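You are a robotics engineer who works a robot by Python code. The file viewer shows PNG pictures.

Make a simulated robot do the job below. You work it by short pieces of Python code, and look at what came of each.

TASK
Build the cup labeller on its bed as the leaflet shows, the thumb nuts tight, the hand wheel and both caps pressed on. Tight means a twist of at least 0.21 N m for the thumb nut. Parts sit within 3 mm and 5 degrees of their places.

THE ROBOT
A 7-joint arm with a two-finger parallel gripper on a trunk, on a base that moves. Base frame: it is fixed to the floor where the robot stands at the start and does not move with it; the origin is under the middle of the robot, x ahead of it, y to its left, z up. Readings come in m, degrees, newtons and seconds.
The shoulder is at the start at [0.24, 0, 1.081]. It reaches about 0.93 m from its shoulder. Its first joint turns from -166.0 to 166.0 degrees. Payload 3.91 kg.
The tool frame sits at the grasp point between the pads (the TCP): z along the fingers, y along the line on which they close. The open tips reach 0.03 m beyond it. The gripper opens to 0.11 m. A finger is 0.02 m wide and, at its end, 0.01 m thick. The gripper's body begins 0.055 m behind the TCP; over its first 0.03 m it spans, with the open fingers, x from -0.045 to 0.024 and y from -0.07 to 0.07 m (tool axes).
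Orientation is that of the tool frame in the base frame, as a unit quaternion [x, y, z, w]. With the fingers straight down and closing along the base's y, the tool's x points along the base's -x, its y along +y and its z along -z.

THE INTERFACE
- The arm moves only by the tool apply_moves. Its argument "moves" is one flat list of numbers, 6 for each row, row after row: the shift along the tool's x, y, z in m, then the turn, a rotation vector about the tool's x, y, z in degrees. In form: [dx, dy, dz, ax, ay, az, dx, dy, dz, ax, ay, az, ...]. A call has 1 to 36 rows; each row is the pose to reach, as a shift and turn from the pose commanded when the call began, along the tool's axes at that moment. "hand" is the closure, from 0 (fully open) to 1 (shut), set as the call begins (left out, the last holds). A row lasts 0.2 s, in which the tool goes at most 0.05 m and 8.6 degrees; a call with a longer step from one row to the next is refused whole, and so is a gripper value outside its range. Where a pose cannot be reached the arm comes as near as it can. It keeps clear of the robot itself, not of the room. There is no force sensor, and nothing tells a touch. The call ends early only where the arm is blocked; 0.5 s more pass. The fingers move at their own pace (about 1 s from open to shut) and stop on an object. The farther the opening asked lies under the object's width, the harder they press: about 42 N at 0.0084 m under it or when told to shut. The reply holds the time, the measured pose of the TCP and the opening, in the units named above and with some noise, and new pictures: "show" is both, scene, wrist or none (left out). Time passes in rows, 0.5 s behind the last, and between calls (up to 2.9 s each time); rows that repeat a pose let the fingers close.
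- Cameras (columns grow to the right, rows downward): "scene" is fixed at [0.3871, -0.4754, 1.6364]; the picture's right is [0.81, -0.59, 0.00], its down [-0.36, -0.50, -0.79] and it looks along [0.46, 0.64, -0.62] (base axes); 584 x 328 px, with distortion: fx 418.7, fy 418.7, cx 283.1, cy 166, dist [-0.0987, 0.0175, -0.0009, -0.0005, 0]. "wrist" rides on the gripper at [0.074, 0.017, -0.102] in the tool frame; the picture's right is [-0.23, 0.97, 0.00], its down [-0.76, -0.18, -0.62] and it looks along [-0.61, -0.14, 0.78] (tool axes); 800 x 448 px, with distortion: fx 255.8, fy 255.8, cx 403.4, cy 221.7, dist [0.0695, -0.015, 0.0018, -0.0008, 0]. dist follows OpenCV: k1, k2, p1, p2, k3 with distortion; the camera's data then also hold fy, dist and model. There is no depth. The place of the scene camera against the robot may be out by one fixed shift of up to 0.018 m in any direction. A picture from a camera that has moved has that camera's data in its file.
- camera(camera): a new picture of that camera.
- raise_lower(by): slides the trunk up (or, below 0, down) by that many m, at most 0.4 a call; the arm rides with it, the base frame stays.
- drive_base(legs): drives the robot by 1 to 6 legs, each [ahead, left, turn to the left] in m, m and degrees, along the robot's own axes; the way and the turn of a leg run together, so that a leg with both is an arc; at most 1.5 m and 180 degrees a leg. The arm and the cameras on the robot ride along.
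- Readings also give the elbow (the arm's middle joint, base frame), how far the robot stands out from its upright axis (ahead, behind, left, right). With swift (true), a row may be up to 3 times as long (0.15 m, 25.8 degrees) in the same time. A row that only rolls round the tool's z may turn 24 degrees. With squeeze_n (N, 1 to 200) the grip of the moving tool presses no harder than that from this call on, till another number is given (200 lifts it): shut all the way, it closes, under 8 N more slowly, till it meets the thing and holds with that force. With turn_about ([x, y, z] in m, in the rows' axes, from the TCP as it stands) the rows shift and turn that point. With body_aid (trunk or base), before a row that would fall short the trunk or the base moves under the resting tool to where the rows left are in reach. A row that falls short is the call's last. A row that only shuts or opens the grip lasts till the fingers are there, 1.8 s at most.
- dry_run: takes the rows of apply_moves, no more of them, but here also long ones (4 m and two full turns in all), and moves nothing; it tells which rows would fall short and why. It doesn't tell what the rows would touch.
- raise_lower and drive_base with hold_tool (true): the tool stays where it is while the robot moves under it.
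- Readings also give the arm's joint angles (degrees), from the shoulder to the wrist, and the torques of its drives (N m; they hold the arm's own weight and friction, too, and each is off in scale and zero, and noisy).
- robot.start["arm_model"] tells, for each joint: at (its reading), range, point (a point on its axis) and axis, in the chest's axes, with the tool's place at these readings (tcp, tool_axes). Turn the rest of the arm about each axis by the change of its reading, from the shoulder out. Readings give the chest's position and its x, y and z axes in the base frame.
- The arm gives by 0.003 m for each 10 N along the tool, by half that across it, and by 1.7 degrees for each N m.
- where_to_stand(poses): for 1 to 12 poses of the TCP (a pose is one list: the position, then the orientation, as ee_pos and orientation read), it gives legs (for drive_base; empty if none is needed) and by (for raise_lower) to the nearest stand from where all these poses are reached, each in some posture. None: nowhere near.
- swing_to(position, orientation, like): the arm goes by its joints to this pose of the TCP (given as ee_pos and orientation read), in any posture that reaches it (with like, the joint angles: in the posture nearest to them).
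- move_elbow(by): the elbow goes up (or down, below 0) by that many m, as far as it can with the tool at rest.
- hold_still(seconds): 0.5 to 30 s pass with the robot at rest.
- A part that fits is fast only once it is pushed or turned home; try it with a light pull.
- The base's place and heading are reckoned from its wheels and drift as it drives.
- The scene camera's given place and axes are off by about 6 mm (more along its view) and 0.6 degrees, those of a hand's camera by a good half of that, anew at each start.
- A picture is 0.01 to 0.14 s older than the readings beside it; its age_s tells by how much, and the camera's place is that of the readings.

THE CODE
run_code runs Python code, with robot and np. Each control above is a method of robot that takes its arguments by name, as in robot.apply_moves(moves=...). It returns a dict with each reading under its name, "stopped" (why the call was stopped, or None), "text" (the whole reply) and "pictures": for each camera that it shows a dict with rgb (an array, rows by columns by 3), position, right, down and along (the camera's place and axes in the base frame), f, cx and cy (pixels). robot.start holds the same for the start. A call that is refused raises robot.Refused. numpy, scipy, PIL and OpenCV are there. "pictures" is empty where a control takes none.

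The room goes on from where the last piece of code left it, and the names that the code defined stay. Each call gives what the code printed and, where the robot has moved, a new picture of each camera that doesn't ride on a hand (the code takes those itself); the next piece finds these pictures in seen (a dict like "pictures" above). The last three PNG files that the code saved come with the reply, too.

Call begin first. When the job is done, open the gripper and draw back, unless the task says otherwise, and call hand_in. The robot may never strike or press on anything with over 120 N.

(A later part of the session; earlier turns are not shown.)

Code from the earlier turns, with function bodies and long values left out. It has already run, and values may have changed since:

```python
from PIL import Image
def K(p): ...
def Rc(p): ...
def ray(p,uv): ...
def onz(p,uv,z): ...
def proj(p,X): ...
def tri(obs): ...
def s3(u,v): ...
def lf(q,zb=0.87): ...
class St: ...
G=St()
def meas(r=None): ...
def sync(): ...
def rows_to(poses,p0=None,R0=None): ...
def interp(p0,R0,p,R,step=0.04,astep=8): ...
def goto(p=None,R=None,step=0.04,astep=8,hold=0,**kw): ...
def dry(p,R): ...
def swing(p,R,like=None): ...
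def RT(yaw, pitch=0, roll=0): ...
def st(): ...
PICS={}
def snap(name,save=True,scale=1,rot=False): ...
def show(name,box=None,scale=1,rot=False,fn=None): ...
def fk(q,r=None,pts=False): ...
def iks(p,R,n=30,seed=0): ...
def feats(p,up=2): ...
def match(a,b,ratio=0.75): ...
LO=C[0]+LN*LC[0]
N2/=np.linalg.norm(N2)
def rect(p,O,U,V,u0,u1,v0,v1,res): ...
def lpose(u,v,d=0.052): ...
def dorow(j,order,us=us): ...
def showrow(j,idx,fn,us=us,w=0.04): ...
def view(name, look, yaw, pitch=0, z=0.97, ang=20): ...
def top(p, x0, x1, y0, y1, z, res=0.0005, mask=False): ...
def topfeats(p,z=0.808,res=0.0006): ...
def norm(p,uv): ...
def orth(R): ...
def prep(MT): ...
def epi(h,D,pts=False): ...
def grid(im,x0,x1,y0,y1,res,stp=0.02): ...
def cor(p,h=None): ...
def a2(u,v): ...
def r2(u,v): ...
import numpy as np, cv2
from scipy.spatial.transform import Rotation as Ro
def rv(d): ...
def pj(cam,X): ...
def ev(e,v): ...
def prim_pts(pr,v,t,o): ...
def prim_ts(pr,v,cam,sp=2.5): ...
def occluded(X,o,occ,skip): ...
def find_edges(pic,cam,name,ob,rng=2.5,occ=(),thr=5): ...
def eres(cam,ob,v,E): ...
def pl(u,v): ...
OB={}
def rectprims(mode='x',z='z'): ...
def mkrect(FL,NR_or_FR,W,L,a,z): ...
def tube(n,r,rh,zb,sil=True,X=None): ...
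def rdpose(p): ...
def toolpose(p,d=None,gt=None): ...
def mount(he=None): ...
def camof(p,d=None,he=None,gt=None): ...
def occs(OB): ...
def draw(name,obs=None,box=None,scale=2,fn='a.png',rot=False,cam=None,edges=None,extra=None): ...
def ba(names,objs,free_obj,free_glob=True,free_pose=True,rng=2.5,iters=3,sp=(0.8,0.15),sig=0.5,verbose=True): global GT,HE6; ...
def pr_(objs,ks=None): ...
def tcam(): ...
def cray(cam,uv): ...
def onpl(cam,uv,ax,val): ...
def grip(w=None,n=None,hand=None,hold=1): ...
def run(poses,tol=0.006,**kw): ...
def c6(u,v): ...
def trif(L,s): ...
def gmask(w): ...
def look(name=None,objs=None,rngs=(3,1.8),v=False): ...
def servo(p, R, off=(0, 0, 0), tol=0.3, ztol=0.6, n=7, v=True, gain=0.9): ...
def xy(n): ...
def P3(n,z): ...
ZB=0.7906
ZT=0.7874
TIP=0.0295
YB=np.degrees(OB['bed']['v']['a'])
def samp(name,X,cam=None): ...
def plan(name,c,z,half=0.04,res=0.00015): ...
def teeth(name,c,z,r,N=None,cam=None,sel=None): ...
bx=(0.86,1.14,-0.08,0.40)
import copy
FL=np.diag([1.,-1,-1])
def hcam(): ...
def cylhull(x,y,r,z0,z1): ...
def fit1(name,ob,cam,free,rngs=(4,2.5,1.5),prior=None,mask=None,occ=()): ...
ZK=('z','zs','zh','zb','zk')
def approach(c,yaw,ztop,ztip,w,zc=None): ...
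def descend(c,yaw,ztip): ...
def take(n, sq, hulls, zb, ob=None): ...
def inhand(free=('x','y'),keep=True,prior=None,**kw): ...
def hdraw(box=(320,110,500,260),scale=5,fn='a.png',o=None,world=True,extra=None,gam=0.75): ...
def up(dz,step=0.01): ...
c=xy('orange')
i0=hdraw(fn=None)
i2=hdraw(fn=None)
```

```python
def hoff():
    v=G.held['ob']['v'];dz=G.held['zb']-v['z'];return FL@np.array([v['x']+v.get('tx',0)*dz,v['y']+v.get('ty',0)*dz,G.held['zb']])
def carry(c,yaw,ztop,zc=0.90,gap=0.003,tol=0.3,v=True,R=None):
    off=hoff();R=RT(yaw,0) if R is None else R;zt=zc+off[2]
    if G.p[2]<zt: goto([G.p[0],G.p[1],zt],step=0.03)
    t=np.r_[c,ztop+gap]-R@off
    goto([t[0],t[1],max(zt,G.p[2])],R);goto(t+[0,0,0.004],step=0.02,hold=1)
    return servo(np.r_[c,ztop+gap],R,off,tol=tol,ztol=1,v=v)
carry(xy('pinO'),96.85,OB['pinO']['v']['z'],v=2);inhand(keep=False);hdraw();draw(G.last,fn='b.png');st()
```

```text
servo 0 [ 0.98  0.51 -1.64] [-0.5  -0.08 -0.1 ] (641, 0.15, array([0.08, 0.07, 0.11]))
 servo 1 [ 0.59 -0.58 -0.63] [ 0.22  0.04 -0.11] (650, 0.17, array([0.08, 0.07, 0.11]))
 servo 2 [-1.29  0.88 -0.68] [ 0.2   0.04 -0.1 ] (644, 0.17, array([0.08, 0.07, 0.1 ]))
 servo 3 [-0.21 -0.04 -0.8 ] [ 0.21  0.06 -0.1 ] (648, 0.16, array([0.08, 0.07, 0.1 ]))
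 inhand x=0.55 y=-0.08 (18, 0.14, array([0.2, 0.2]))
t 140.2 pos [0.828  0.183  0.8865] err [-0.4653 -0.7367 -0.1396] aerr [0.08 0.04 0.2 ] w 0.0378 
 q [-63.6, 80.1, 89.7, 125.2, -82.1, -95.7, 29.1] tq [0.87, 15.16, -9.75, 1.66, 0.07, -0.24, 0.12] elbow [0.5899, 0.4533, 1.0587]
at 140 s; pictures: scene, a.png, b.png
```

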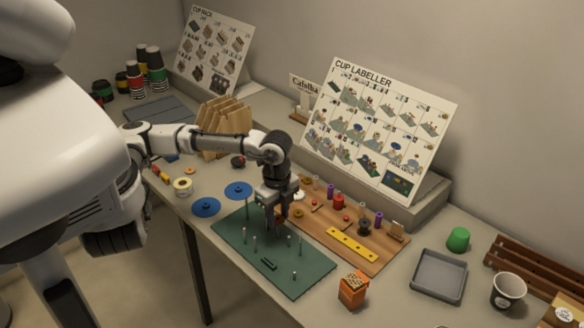

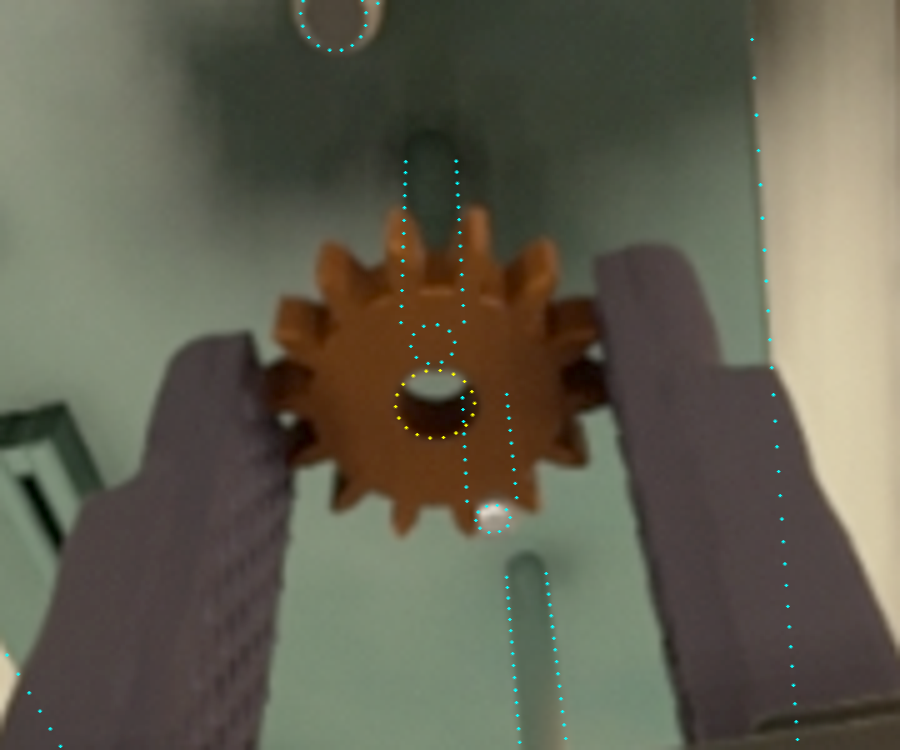

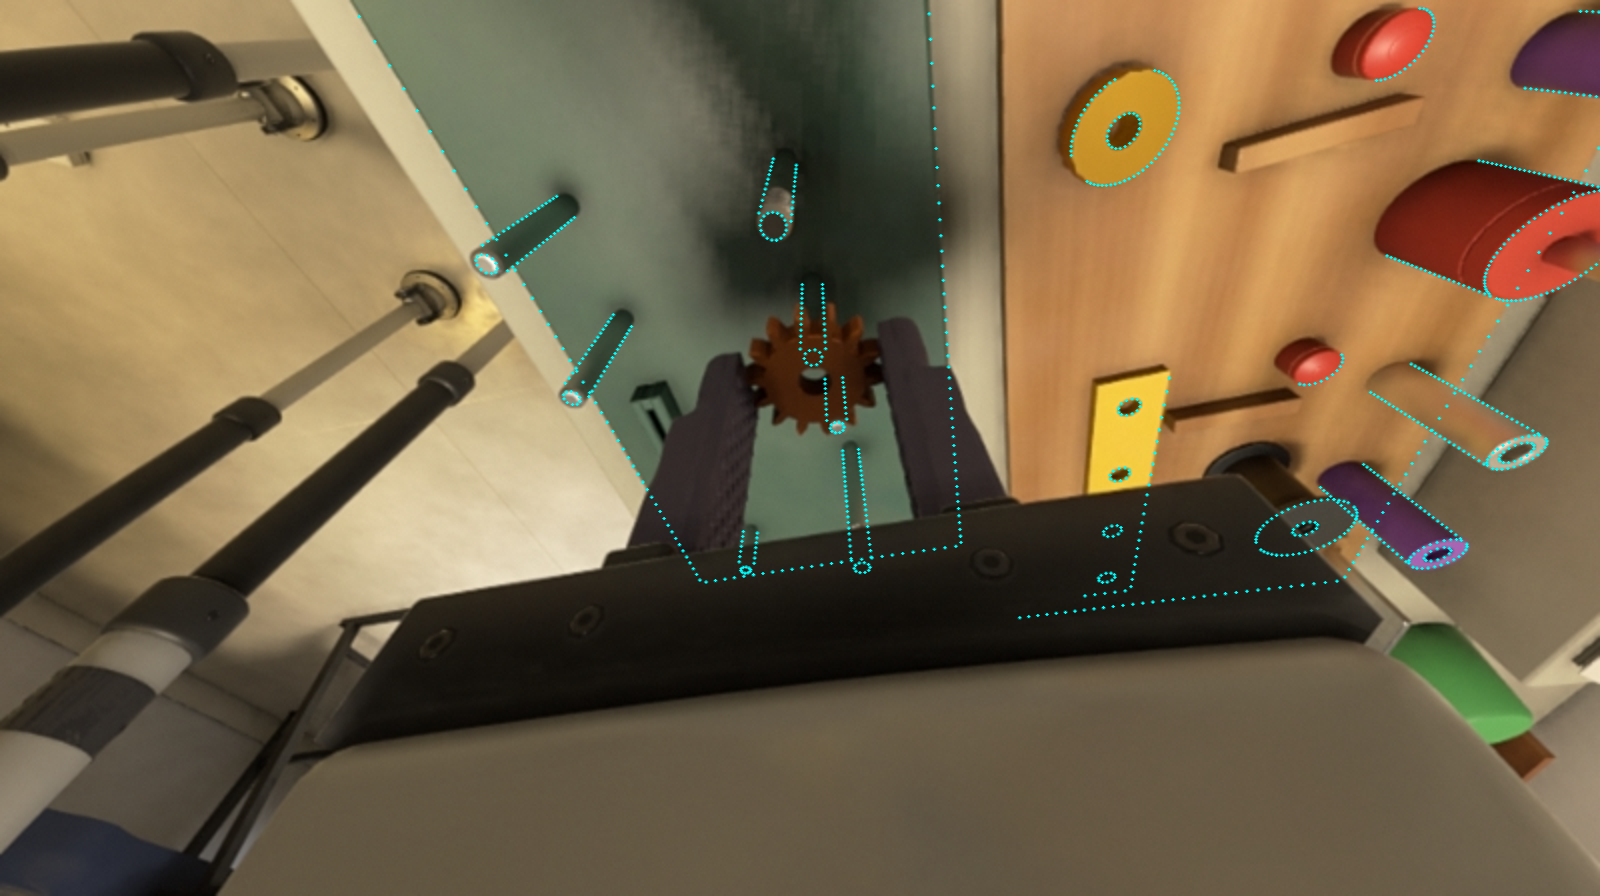

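```python
def bot(): return G.tp+G.tR@hoff()
def lower(c,zs,gain=0.5,maxlag=2.5,lag0=None):
    lag0=(G.tp[2]-G.p[2]) if lag0 is None else lag0;G.lag0=lag0
    for z in zs:
        b=bot();e=np.array(c)-b[:2];zc=z+(G.tp[2]-b[2])-lag0
        goto(np.r_[G.p[:2]+np.clip(gain*e,-0.001,0.001),zc],step=0.004,hold=1);look();b=bot();lag=(b[2]-z)*1000
        print(f'  z {z*1000:.1f} lag {lag:.2f} rlag {(meas()[0][2]-G.p[2])*1000:.2f} e',((c-b[:2])*1000).round(2),PICS[G.last]['q'][:2],G.r['width'],G.r['joint torques'][1:4])
        if lag>maxlag: print('  HELD UP');return False
    return True
zt=OB['pinO']['v']['z']
ok=lower(xy('pinO'),[zt+0.001,zt-0.002,zt-0.005,zt-0.012]);inhand(keep=False);hdraw()
```

```text
z 852.7 lag -0.32 rlag -0.84 e [-0.08 -0.16] (636, 0.17) 0.0378 [15.32, -9.81, 1.51]
  z 849.7 lag -0.36 rlag -0.84 e [ 0.51 -0.42] (642, 0.17) 0.0378 [15.52, -9.64, 1.26]
  z 846.7 lag -0.48 rlag -0.94 e [ 0.45 -0.44] (643, 0.19) 0.0378 [15.04, -9.66, 1.49]
  z 839.7 lag 0.12 rlag -1.14 e [ 0.44 -0.41] (644, 0.16) 0.0378 [15.17, -8.92, 1.55]
 inhand x=-0.29 y=0.41 (18, 0.55, array([0.29, 0.21]))
at 143 s; pictures: scene, a.png
```

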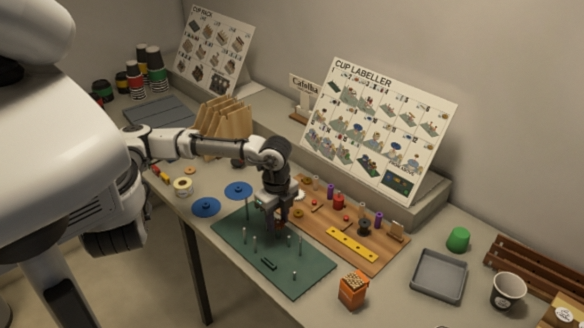

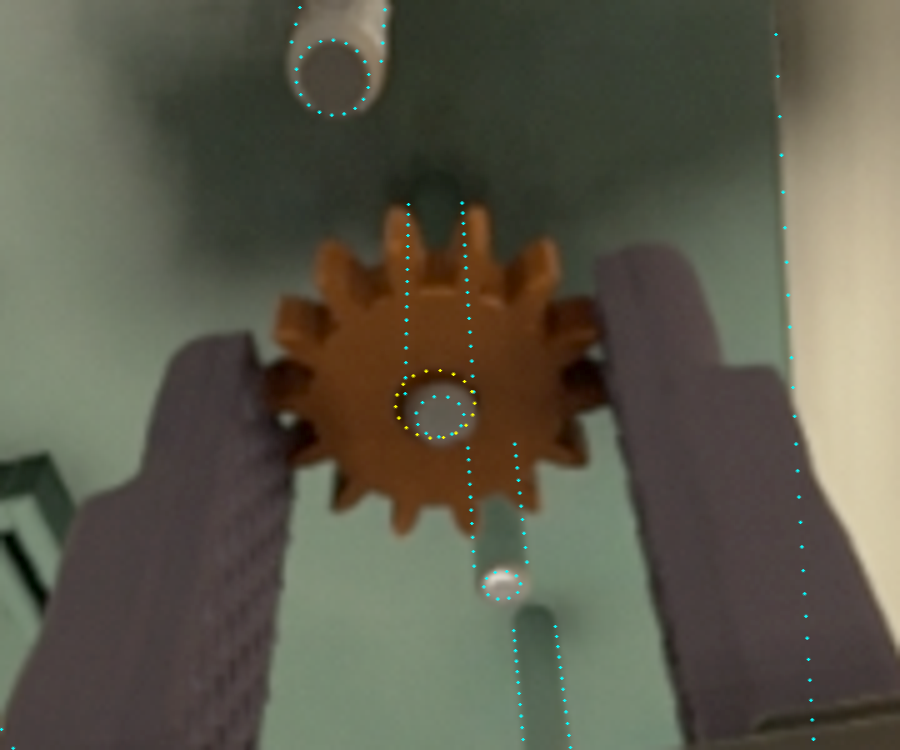

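```python
ok=lower(xy('pinO'),[0.828,0.815,0.803,0.794,ZB+0.0003],gain=0.4,lag0=G.lag0)
def release(w,rise=0.0):
    grip(w,hold=1);G.held0=G.held;G.held=None;look()
if ok:
    release(0.052);hdraw(fn='a.png');goto(G.p+[0,0,0.10],step=0.02,hold=1);look();hdraw(box=(250,20,560,240),scale=4,fn='b.png')
```

```text
z 828.0 lag -0.54 rlag -1.23 e [ 0.54 -0.38] (607, 0.18) 0.0378 [15.33, -9.71, 1.93]
  z 815.0 lag 0.80 rlag 0.67 e [-0.1   0.37] (588, 0.2) 0.0378 [14.92, -9.48, 2.05]
  z 803.0 lag 0.03 rlag 0.58 e [-0.4  -0.12] (550, 0.22) 0.0378 [15.27, -9.88, 1.89]
  z 794.0 lag -1.32 rlag -0.93 e [-0.52  0.2 ] (496, 0.25) 0.0378 [15.42, -9.7, 2.22]
  z 790.9 lag 0.20 rlag 0.17 e [ 0.09 -0.28] (499, 0.27) 0.0378 [15.0, -8.66, 1.75]
at 150 s; pictures: scene, a.png, b.png
```

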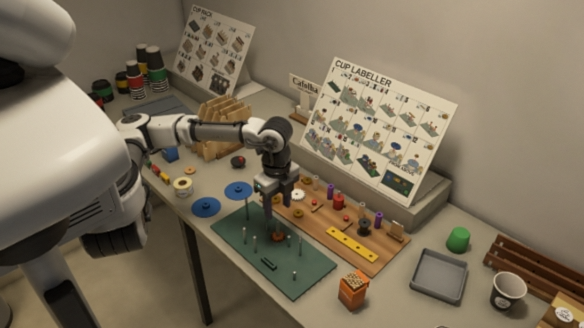

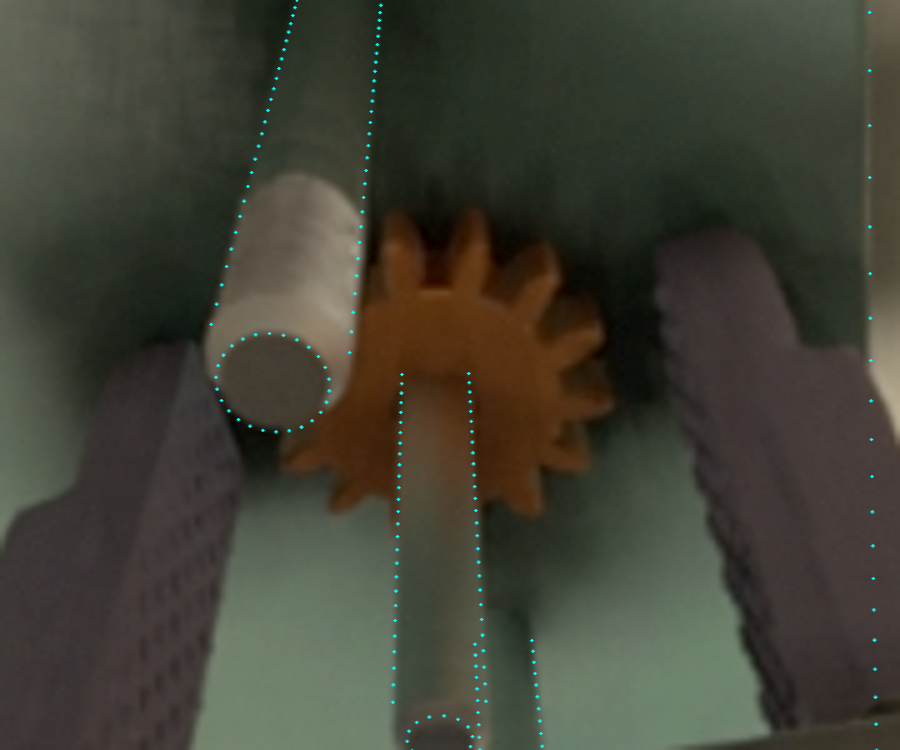

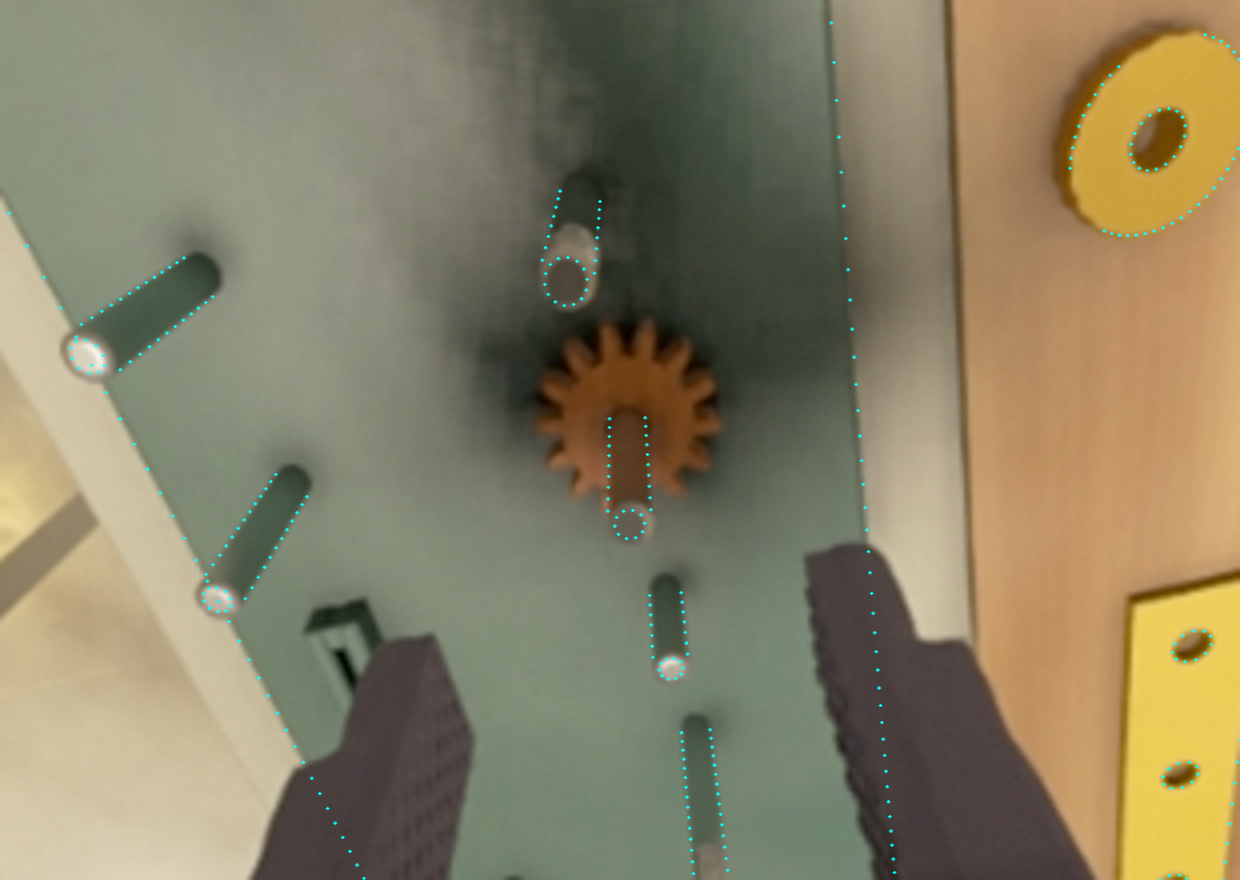

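```python
def occl(n,c,r,z0,z1): OB[n]=dict(v=dict(x=c[0],y=c[1],z=z1),prims=[],fix=['x','y','z'],occ=lambda v,r=r,z0=z0:(v['x'],v['y'],r,z0,v['z']))
print(teeth(G.last,xy('pinO'),ZB+0.01,[0.017,0.018],14),'want',(YB+90)%(360/14))
occl('o_orange',xy('pinO'),0.02,0.78,ZB+0.01)
c=xy('white')
approach(c,86.7,0.7975,None,0.066);descend(c,86.7,ZT+0.0018)
take('white',20,[(0.028,ZT,0.7975)],ZT);inhand(keep=False);i1=hdraw(fn=None)
up(0.02);look();inhand();i2=hdraw(fn=None)
Image.fromarray(np.hstack([i1,i2])).save('a.png')
v=G.held['ob']['v'];print(teeth(G.last,(v['x'],v['y']),v['z'],[0.025,0.026],20,cam=hcam()))
```

```text
(14, np.float64(20.084638156143974), np.float64(12.295995879960696)) want 19.711619458880243
 servo 1 [0.19 0.15 0.35] [ 0.12 -0.02 -0.13] (538, 0.3, array([0.06, 0.06, 0.07]))
 servo 3 [-0.15  0.14 -0.23] [-0.31 -0.09  0.14] (477, 0.36, array([0.06, 0.05, 0.08]))
closed w 0.0528 tool moved [ 0.04  0.   -0.38] expected in hand [  0.01   0.12 -21.4 ]
 inhand x=-0.17 y=0.11 (17, 0.9, array([0.26, 0.3 ]))
 inhand x=-0.15 y=0.07 (17, 0.7, array([0.28, 0.32]))
(20, np.float64(8.663361269437955), np.float64(4.348554925761593))
at 161 s; pictures: scene, a.png
```

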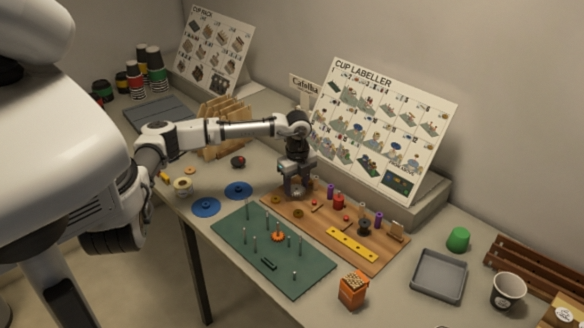

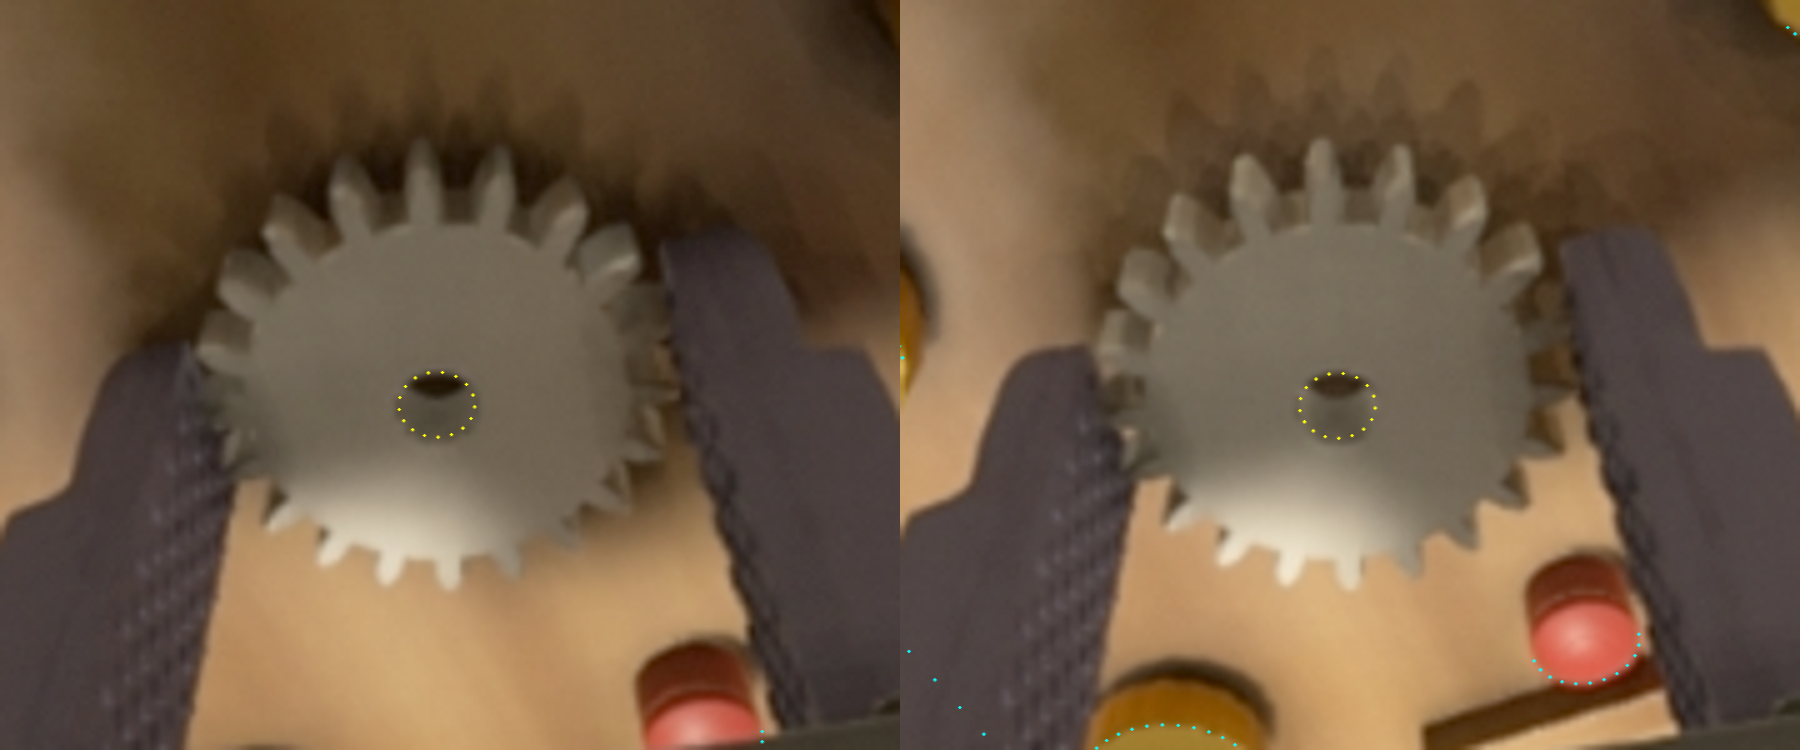

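```python
G.held['ob']['v'].update(x=-0.0001,y=0.0)
c=xy('pinW');zt=OB['pinW']['v']['z']
carry(c,96.85,zt)
ok=lower(c,[zt+0.001,zt-0.002,zt-0.005,zt-0.012,ZB+0.0125]);hdraw(box=(300,50,520,250));draw(G.last,fn='b.png');
```

```text
servo 4 [ 0.1  -0.16 -0.76] [ 0.23  0.12 -0.08] (463, 0.4, array([0.08, 0.05, 0.16]))
  z 831.7 lag -1.22 rlag -1.73 e [-0.02 -0.23] (503, 0.22) 0.0528 [15.23, -9.86, 1.61]
  z 828.7 lag -0.96 rlag -1.03 e [-0.5  -0.09] (489, 0.17) 0.0528 [15.02, -9.82, 1.89]
  z 825.7 lag -1.07 rlag -0.53 e [ 0.21 -0.58] (489, 0.17) 0.0528 [15.17, -9.85, 2.14]
  z 818.7 lag -0.91 rlag 0.07 e [-0.54  0.03] (468, 0.19) 0.0528 [14.8, -9.56, 1.66]
  z 803.1 lag -2.06 rlag -1.63 e [-0.06  0.34] (404, 0.25) 0.0528 [14.55, -9.65, 2.23]
at 172 s; pictures: scene, a.png, b.png
```

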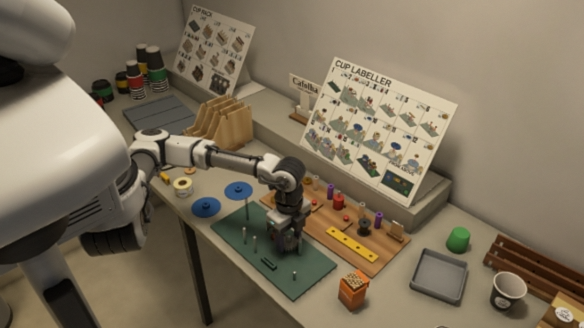

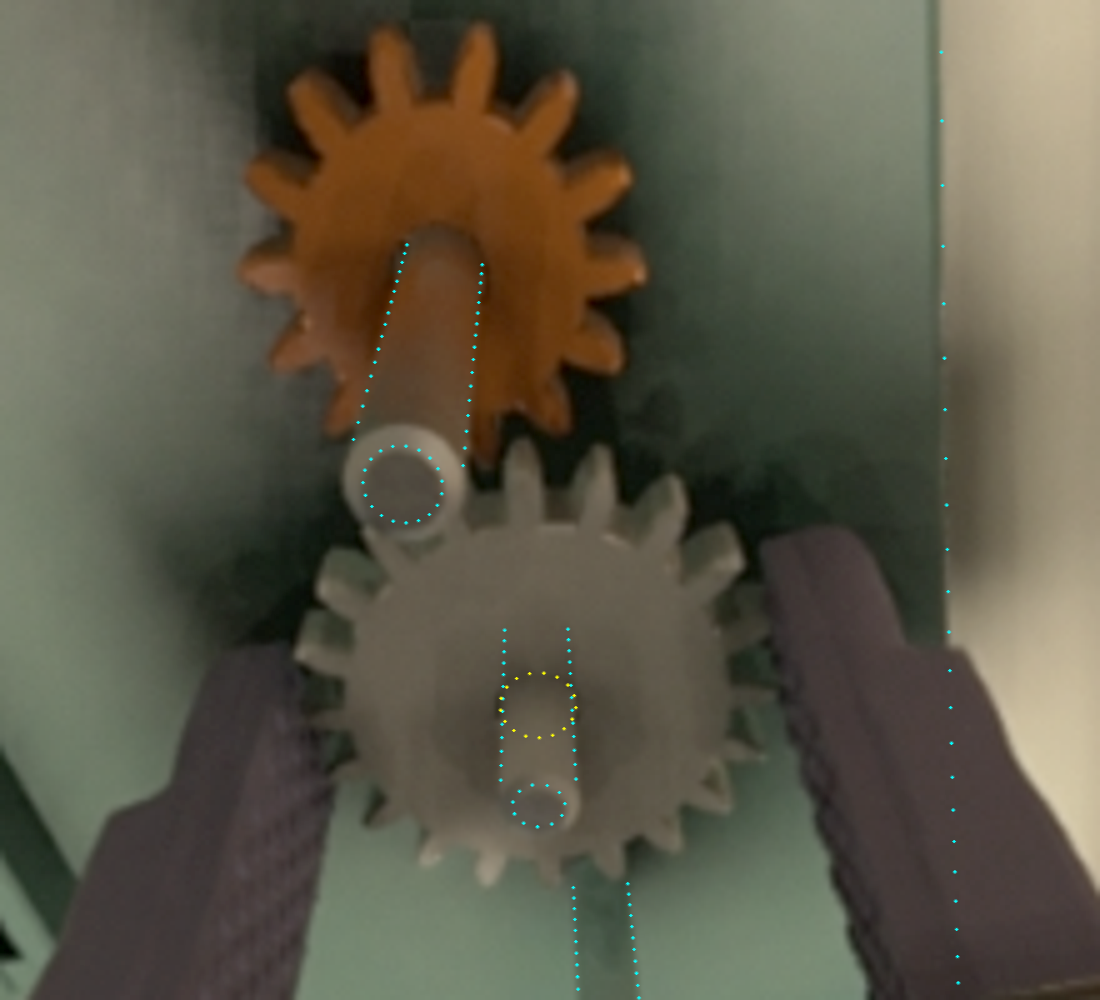

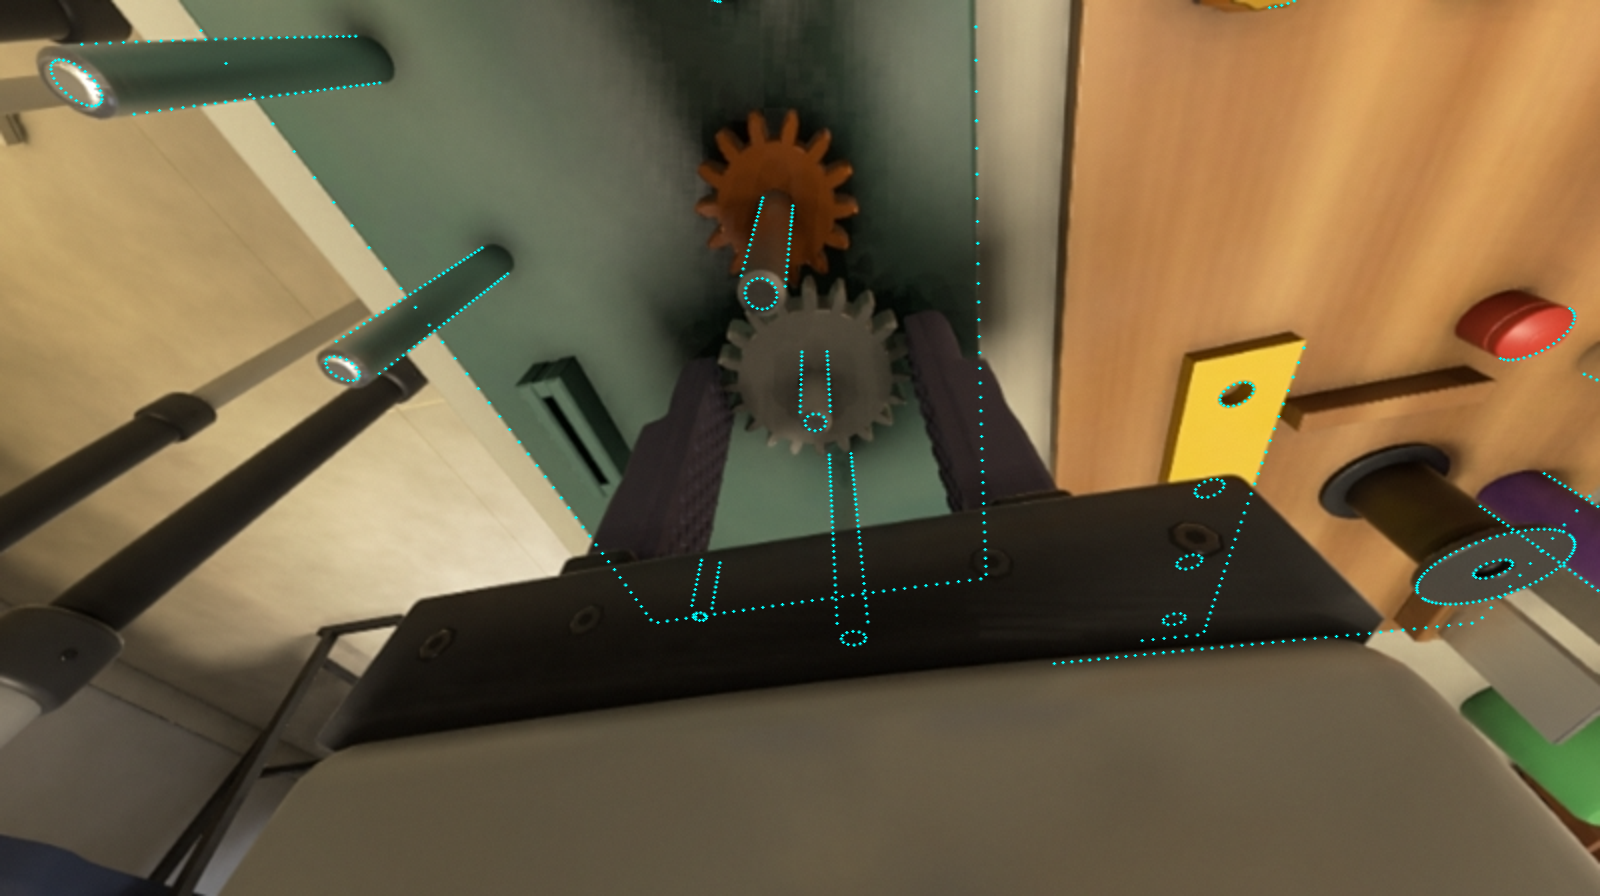

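```python
look.__defaults__=(None,None,(5,3,2,1.6),False)
ok=lower(c,[ZB+0.007,ZB+0.003,ZB+0.0005],gain=0.4,lag0=G.lag0-0.001)
if ok:
    release(0.066);goto(G.p+[0,0,0.10],step=0.02,hold=1);look();hdraw(box=(250,20,560,240),scale=4,fn='b.png',world=False)
    occl('o_white',xy('pinW'),0.0275,0.78,ZB+0.01)
    Image.fromarray(plan(G.last,(0.83,0.16),ZB+0.01,(0.04,0.06),0.0001)).save('a.png')
```

```text
z 797.6 lag 0.24 rlag -0.43 e [-0.39  0.27] (403, 0.19) 0.0528 [14.64, -9.96, 2.4]
  z 793.6 lag -0.39 rlag -1.83 e [-0.28  0.27] (362, 0.2) 0.0528 [14.82, -9.72, 2.24]
  z 791.1 lag 0.23 rlag -0.73 e [ 0.37 -0.18] (345, 0.17) 0.0528 [14.49, -8.62, 2.1]
at 176 s; pictures: scene, b.png, a.png
```

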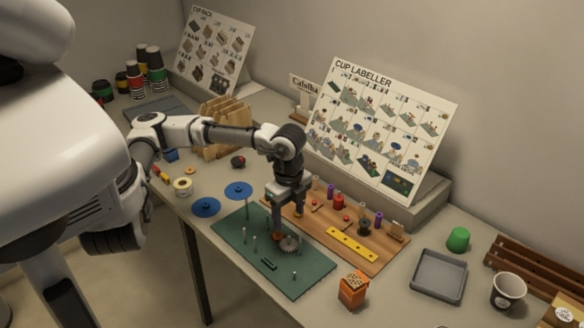

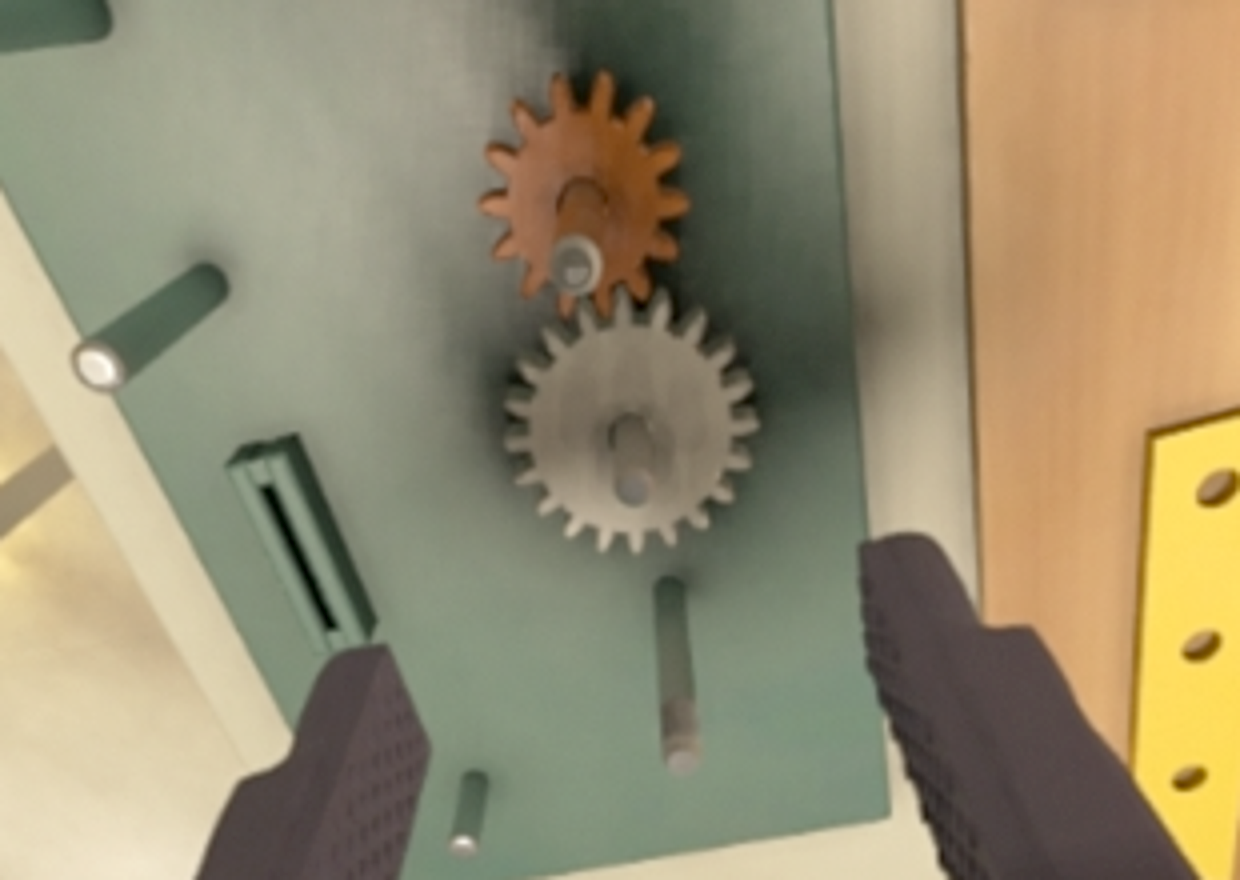

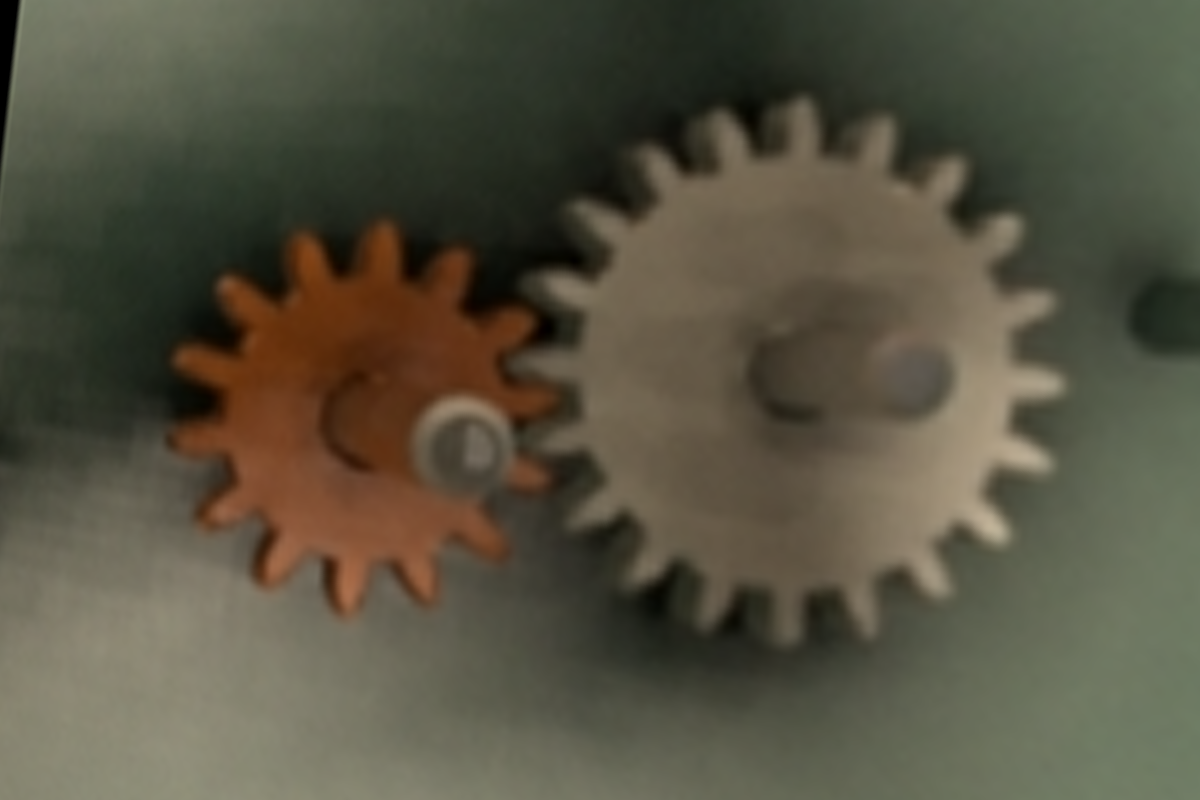

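```python
BODY=np.array([[x,y,z] for x in(-.045,.024) for y in(-.07,.07) for z in(-.055,-.085)]+[[x,y,-.085] for x in(-.05,.035) for y in(-.078,.078)]+[[x,y,z] for x in(.05,.105) for y in(-.035,.065) for z in(-.08,-.13)])
def clear(p,yaw):
    X=BODY@RT(yaw,0).T+p;return round(float(((X-LO)@N2).min()*1000))
for n,zt_ in(('spool',ZT+.001),('drum',ZT+.012),('sl1',ZT+.022),('sl2',ZT+.022),('pu1',ZT+.022),('pu2',ZT+.022),('nutC',ZT+.002),('cap2',ZT+.002)):
    print(n,[(y,clear(P3(n,zt_+TIP),y)) for y in(60,97,120,135,160,188,215,240)])
c=xy('spool')
approach(c,137,0.838,None,0.046);hdraw(box=(250,20,560,260),scale=4);st()
```

```text
spool [(60, -5), (97, 20), (120, 10), (135, 10), (160, 19), (188, 40), (215, 18), (240, 9)]
drum [(60, -21), (97, 4), (120, -6), (135, -7), (160, 3), (188, 24), (215, 2), (240, -7)]
sl1 [(60, -24), (97, 1), (120, -9), (135, -9), (160, 1), (188, 22), (215, -1), (240, -9)]
sl2 [(60, -30), (97, -5), (120, -15), (135, -16), (160, -6), (188, 15), (215, -8), (240, -16)]
pu1 [(60, -26), (97, -1), (120, -11), (135, -11), (160, -2), (188, 19), (215, -3), (240, -12)]
pu2 [(60, -33), (97, -8), (120, -18), (135, -18), (160, -8), (188, 12), (215, -10), (240, -19)]
nutC [(60, -37), (97, -12), (120, -22), (135, -23), (160, -13), (188, 8), (215, -14), (240, -23)]
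cap2 [(60, -6), (97, 19), (120, 9), (135, 8), (160, 18), (188, 39), (215, 17), (240, 8)]
 servo 2 [-0.31 -0.06 -0.14] [-0.05  0.29 -0.14] (408, 0.16, array([0.09, 0.08, 0.12]))
t 181.0 pos [1.0322 0.0613 0.8754] err [-0.4766  0.0289 -1.9353] aerr [ 0.3  -0.39  0.38] w 0.0461 
 q [-26.1, 81.7, 86.3, 79.8, -80.9, -92.0, -3.1] tq [1.25, 21.34, -10.4, 1.32, 0.04, -0.18, 0.12] elbow [0.7551, 0.298, 1.07]
at 181 s; pictures: scene, a.png
```

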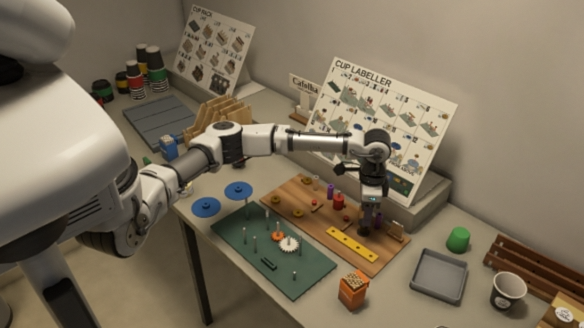

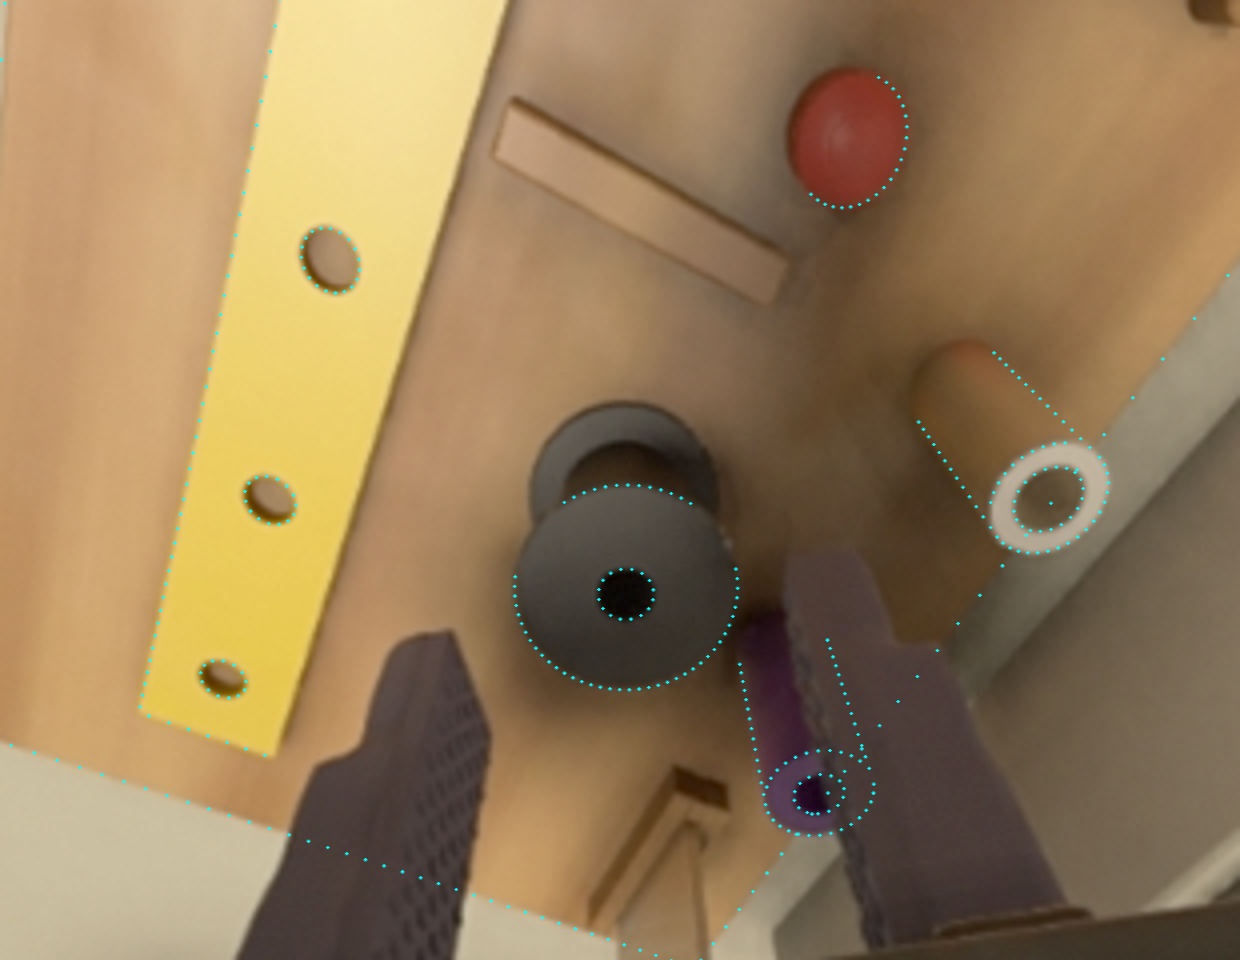

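```python
descend(c,137,ZT+0.0012);st()
take('spool',20,[(0.0185,ZT,0.8273)],ZT);inhand(keep=False);i1=hdraw(box=(320,130,500,290),fn=None)
up(0.06);look();
G.held['ob']['v']['zb']=G.held['zb']+0.0;G.held['ob']['prims']=G.held['ob']['prims']+[('circ','r','zb','near')]
inhand();inhand(('x','y','tx','ty'),keep=False,prior=dict(tx=30,ty=30));i2=hdraw(box=(320,130,500,290),fn=None)
Image.fromarray(np.hstack([i1,i2])).save('a.png')
```

```text
servo 2 [-0.03 -0.4  -0.11] [-0.07  0.3  -0.12] (453, 0.25, array([0.04, 0.04, 0.06]))
t 183.6 pos [1.0312 0.062  0.818 ] err [-0.676  -0.2842 -1.832 ] aerr [ 0.33 -0.29  0.03] w 0.0461 
 q [-25.9, 77.9, 89.9, 78.1, -77.9, -87.4, -2.3] tq [1.29, 21.06, -10.27, 1.71, 0.09, -0.19, 0.1] elbow [0.7539, 0.2919, 1.0473]
closed w 0.0354 tool moved [-0.09 -0.22 -0.05] expected in hand [-0.28  0.27  9.13]
 inhand x=0.06 y=-0.00 (65, 0.25, array([0.11, 0.14]))
 inhand x=-0.12 y=0.09 (95, 0.39, array([0.09, 0.12]))
 inhand x=-0.01 y=0.02 tx=9.84 ty=-2.88 (96, 0.32, array([0.11, 0.14, 5.37, 7.12]))
at 188 s; pictures: scene, a.png
```

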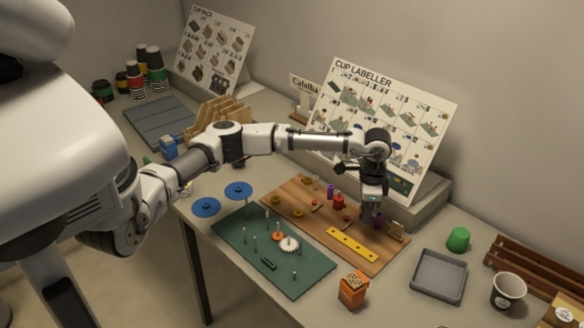

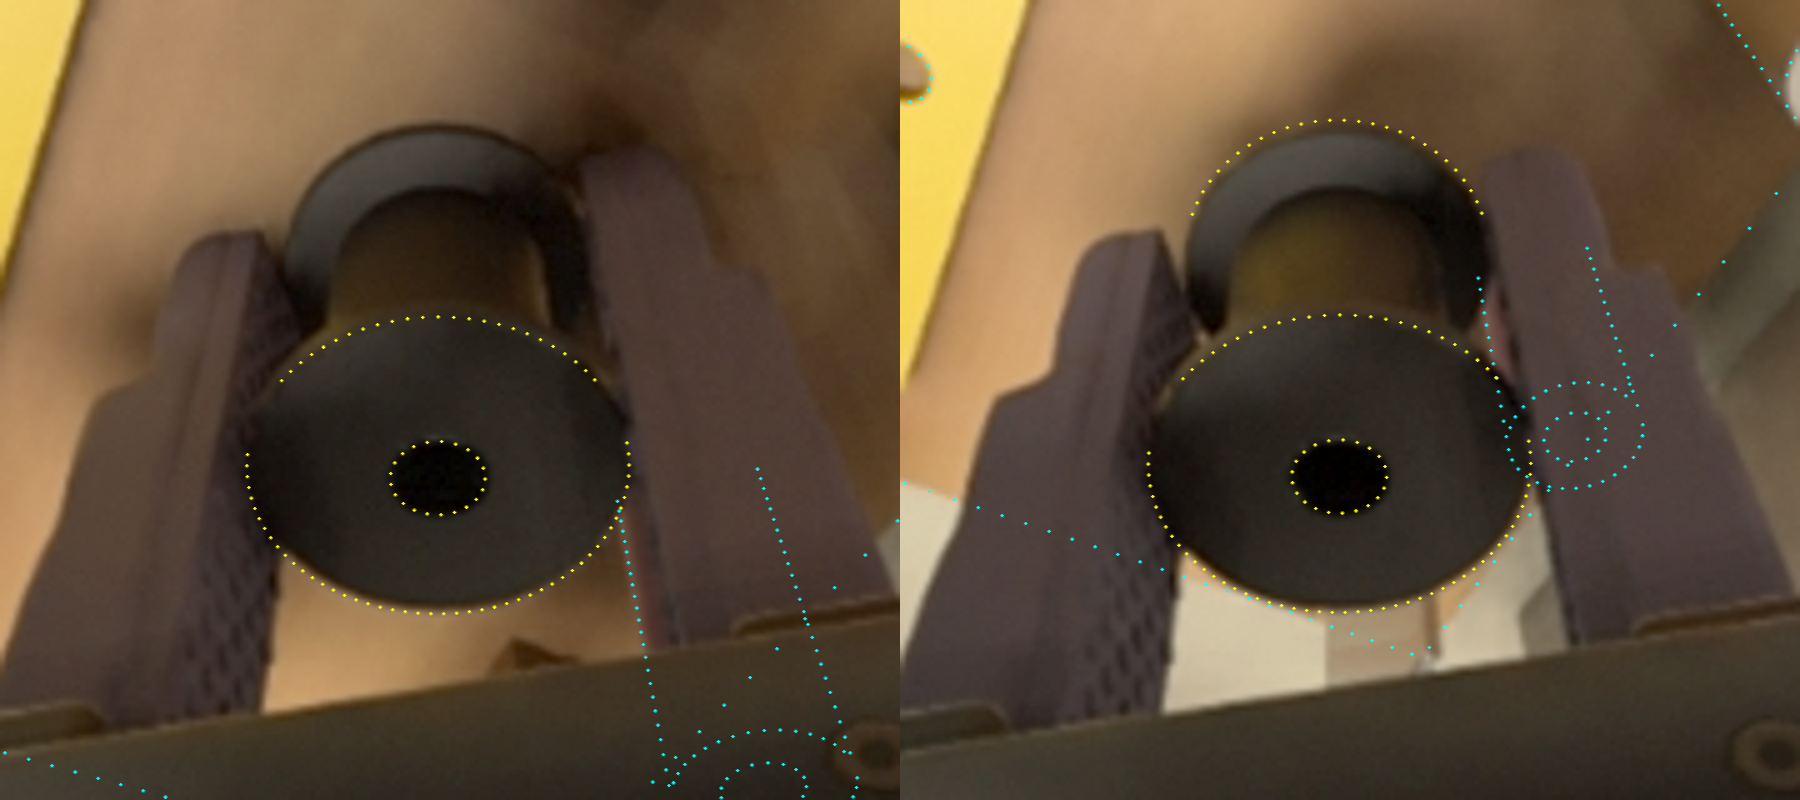

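```python
G.held['ob']['v'].update(x=-0.0001,y=0.0)
c=xy('pinO');zt=OB['pinO']['v']['z']
carry(c,96.85,zt)
ok=lower(c,[zt+0.001,zt-0.002,zt-0.005,zt-0.012,0.825,0.812,0.804,ZB+0.0104]);hdraw(box=(300,90,520,290))
if ok:
    H_=copy.deepcopy(G.held['ob']['v']);release(0.048);goto(G.p+[0,0,0.09],step=0.02,hold=1)
    OB['spool']=G.gone;OB['spool']['v'].update(x=c[0],y=c[1],z=ZB+0.05);look();hdraw(box=(250,20,560,240),scale=4,fn='b.png')
```

```text
servo 6 [-0.35 -0.48 -0.59] [ 0.11 -0.13 -0.11] (617, 0.16, array([0.08, 0.07, 0.11]))
  z 852.7 lag -0.54 rlag -1.44 e [0.23 0.28] (614, 0.17) 0.0354 [15.2, -9.86, 1.47]
  z 849.7 lag -0.14 rlag -0.94 e [0.29 0.29] (617, 0.17) 0.0354 [15.14, -9.68, 1.44]
  z 846.7 lag -0.40 rlag -1.44 e [0.26 0.25] (616, 0.17) 0.0354 [15.3, -9.75, 1.5]
  z 839.7 lag -0.49 rlag -0.84 e [0.06 0.17] (603, 0.17) 0.0354 [15.22, -9.76, 1.42]
  z 825.0 lag -0.58 rlag -1.43 e [0.16 0.17] (561, 0.18) 0.0354 [14.94, -9.61, 1.79]
  z 812.0 lag -0.22 rlag -0.83 e [-0.28 -0.3 ] (537, 0.19) 0.0354 [15.17, -9.91, 1.82]
  z 804.0 lag 0.34 rlag 0.07 e [-0.22 -0.22] (491, 0.17) 0.0354 [15.03, -9.48, 1.97]
  z 801.0 lag 0.19 rlag -0.43 e [-0.08 -0.05] (483, 0.18) 0.0354 [14.34, -8.1, 1.84]
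at 204 s; pictures: scene, a.png, b.png
```

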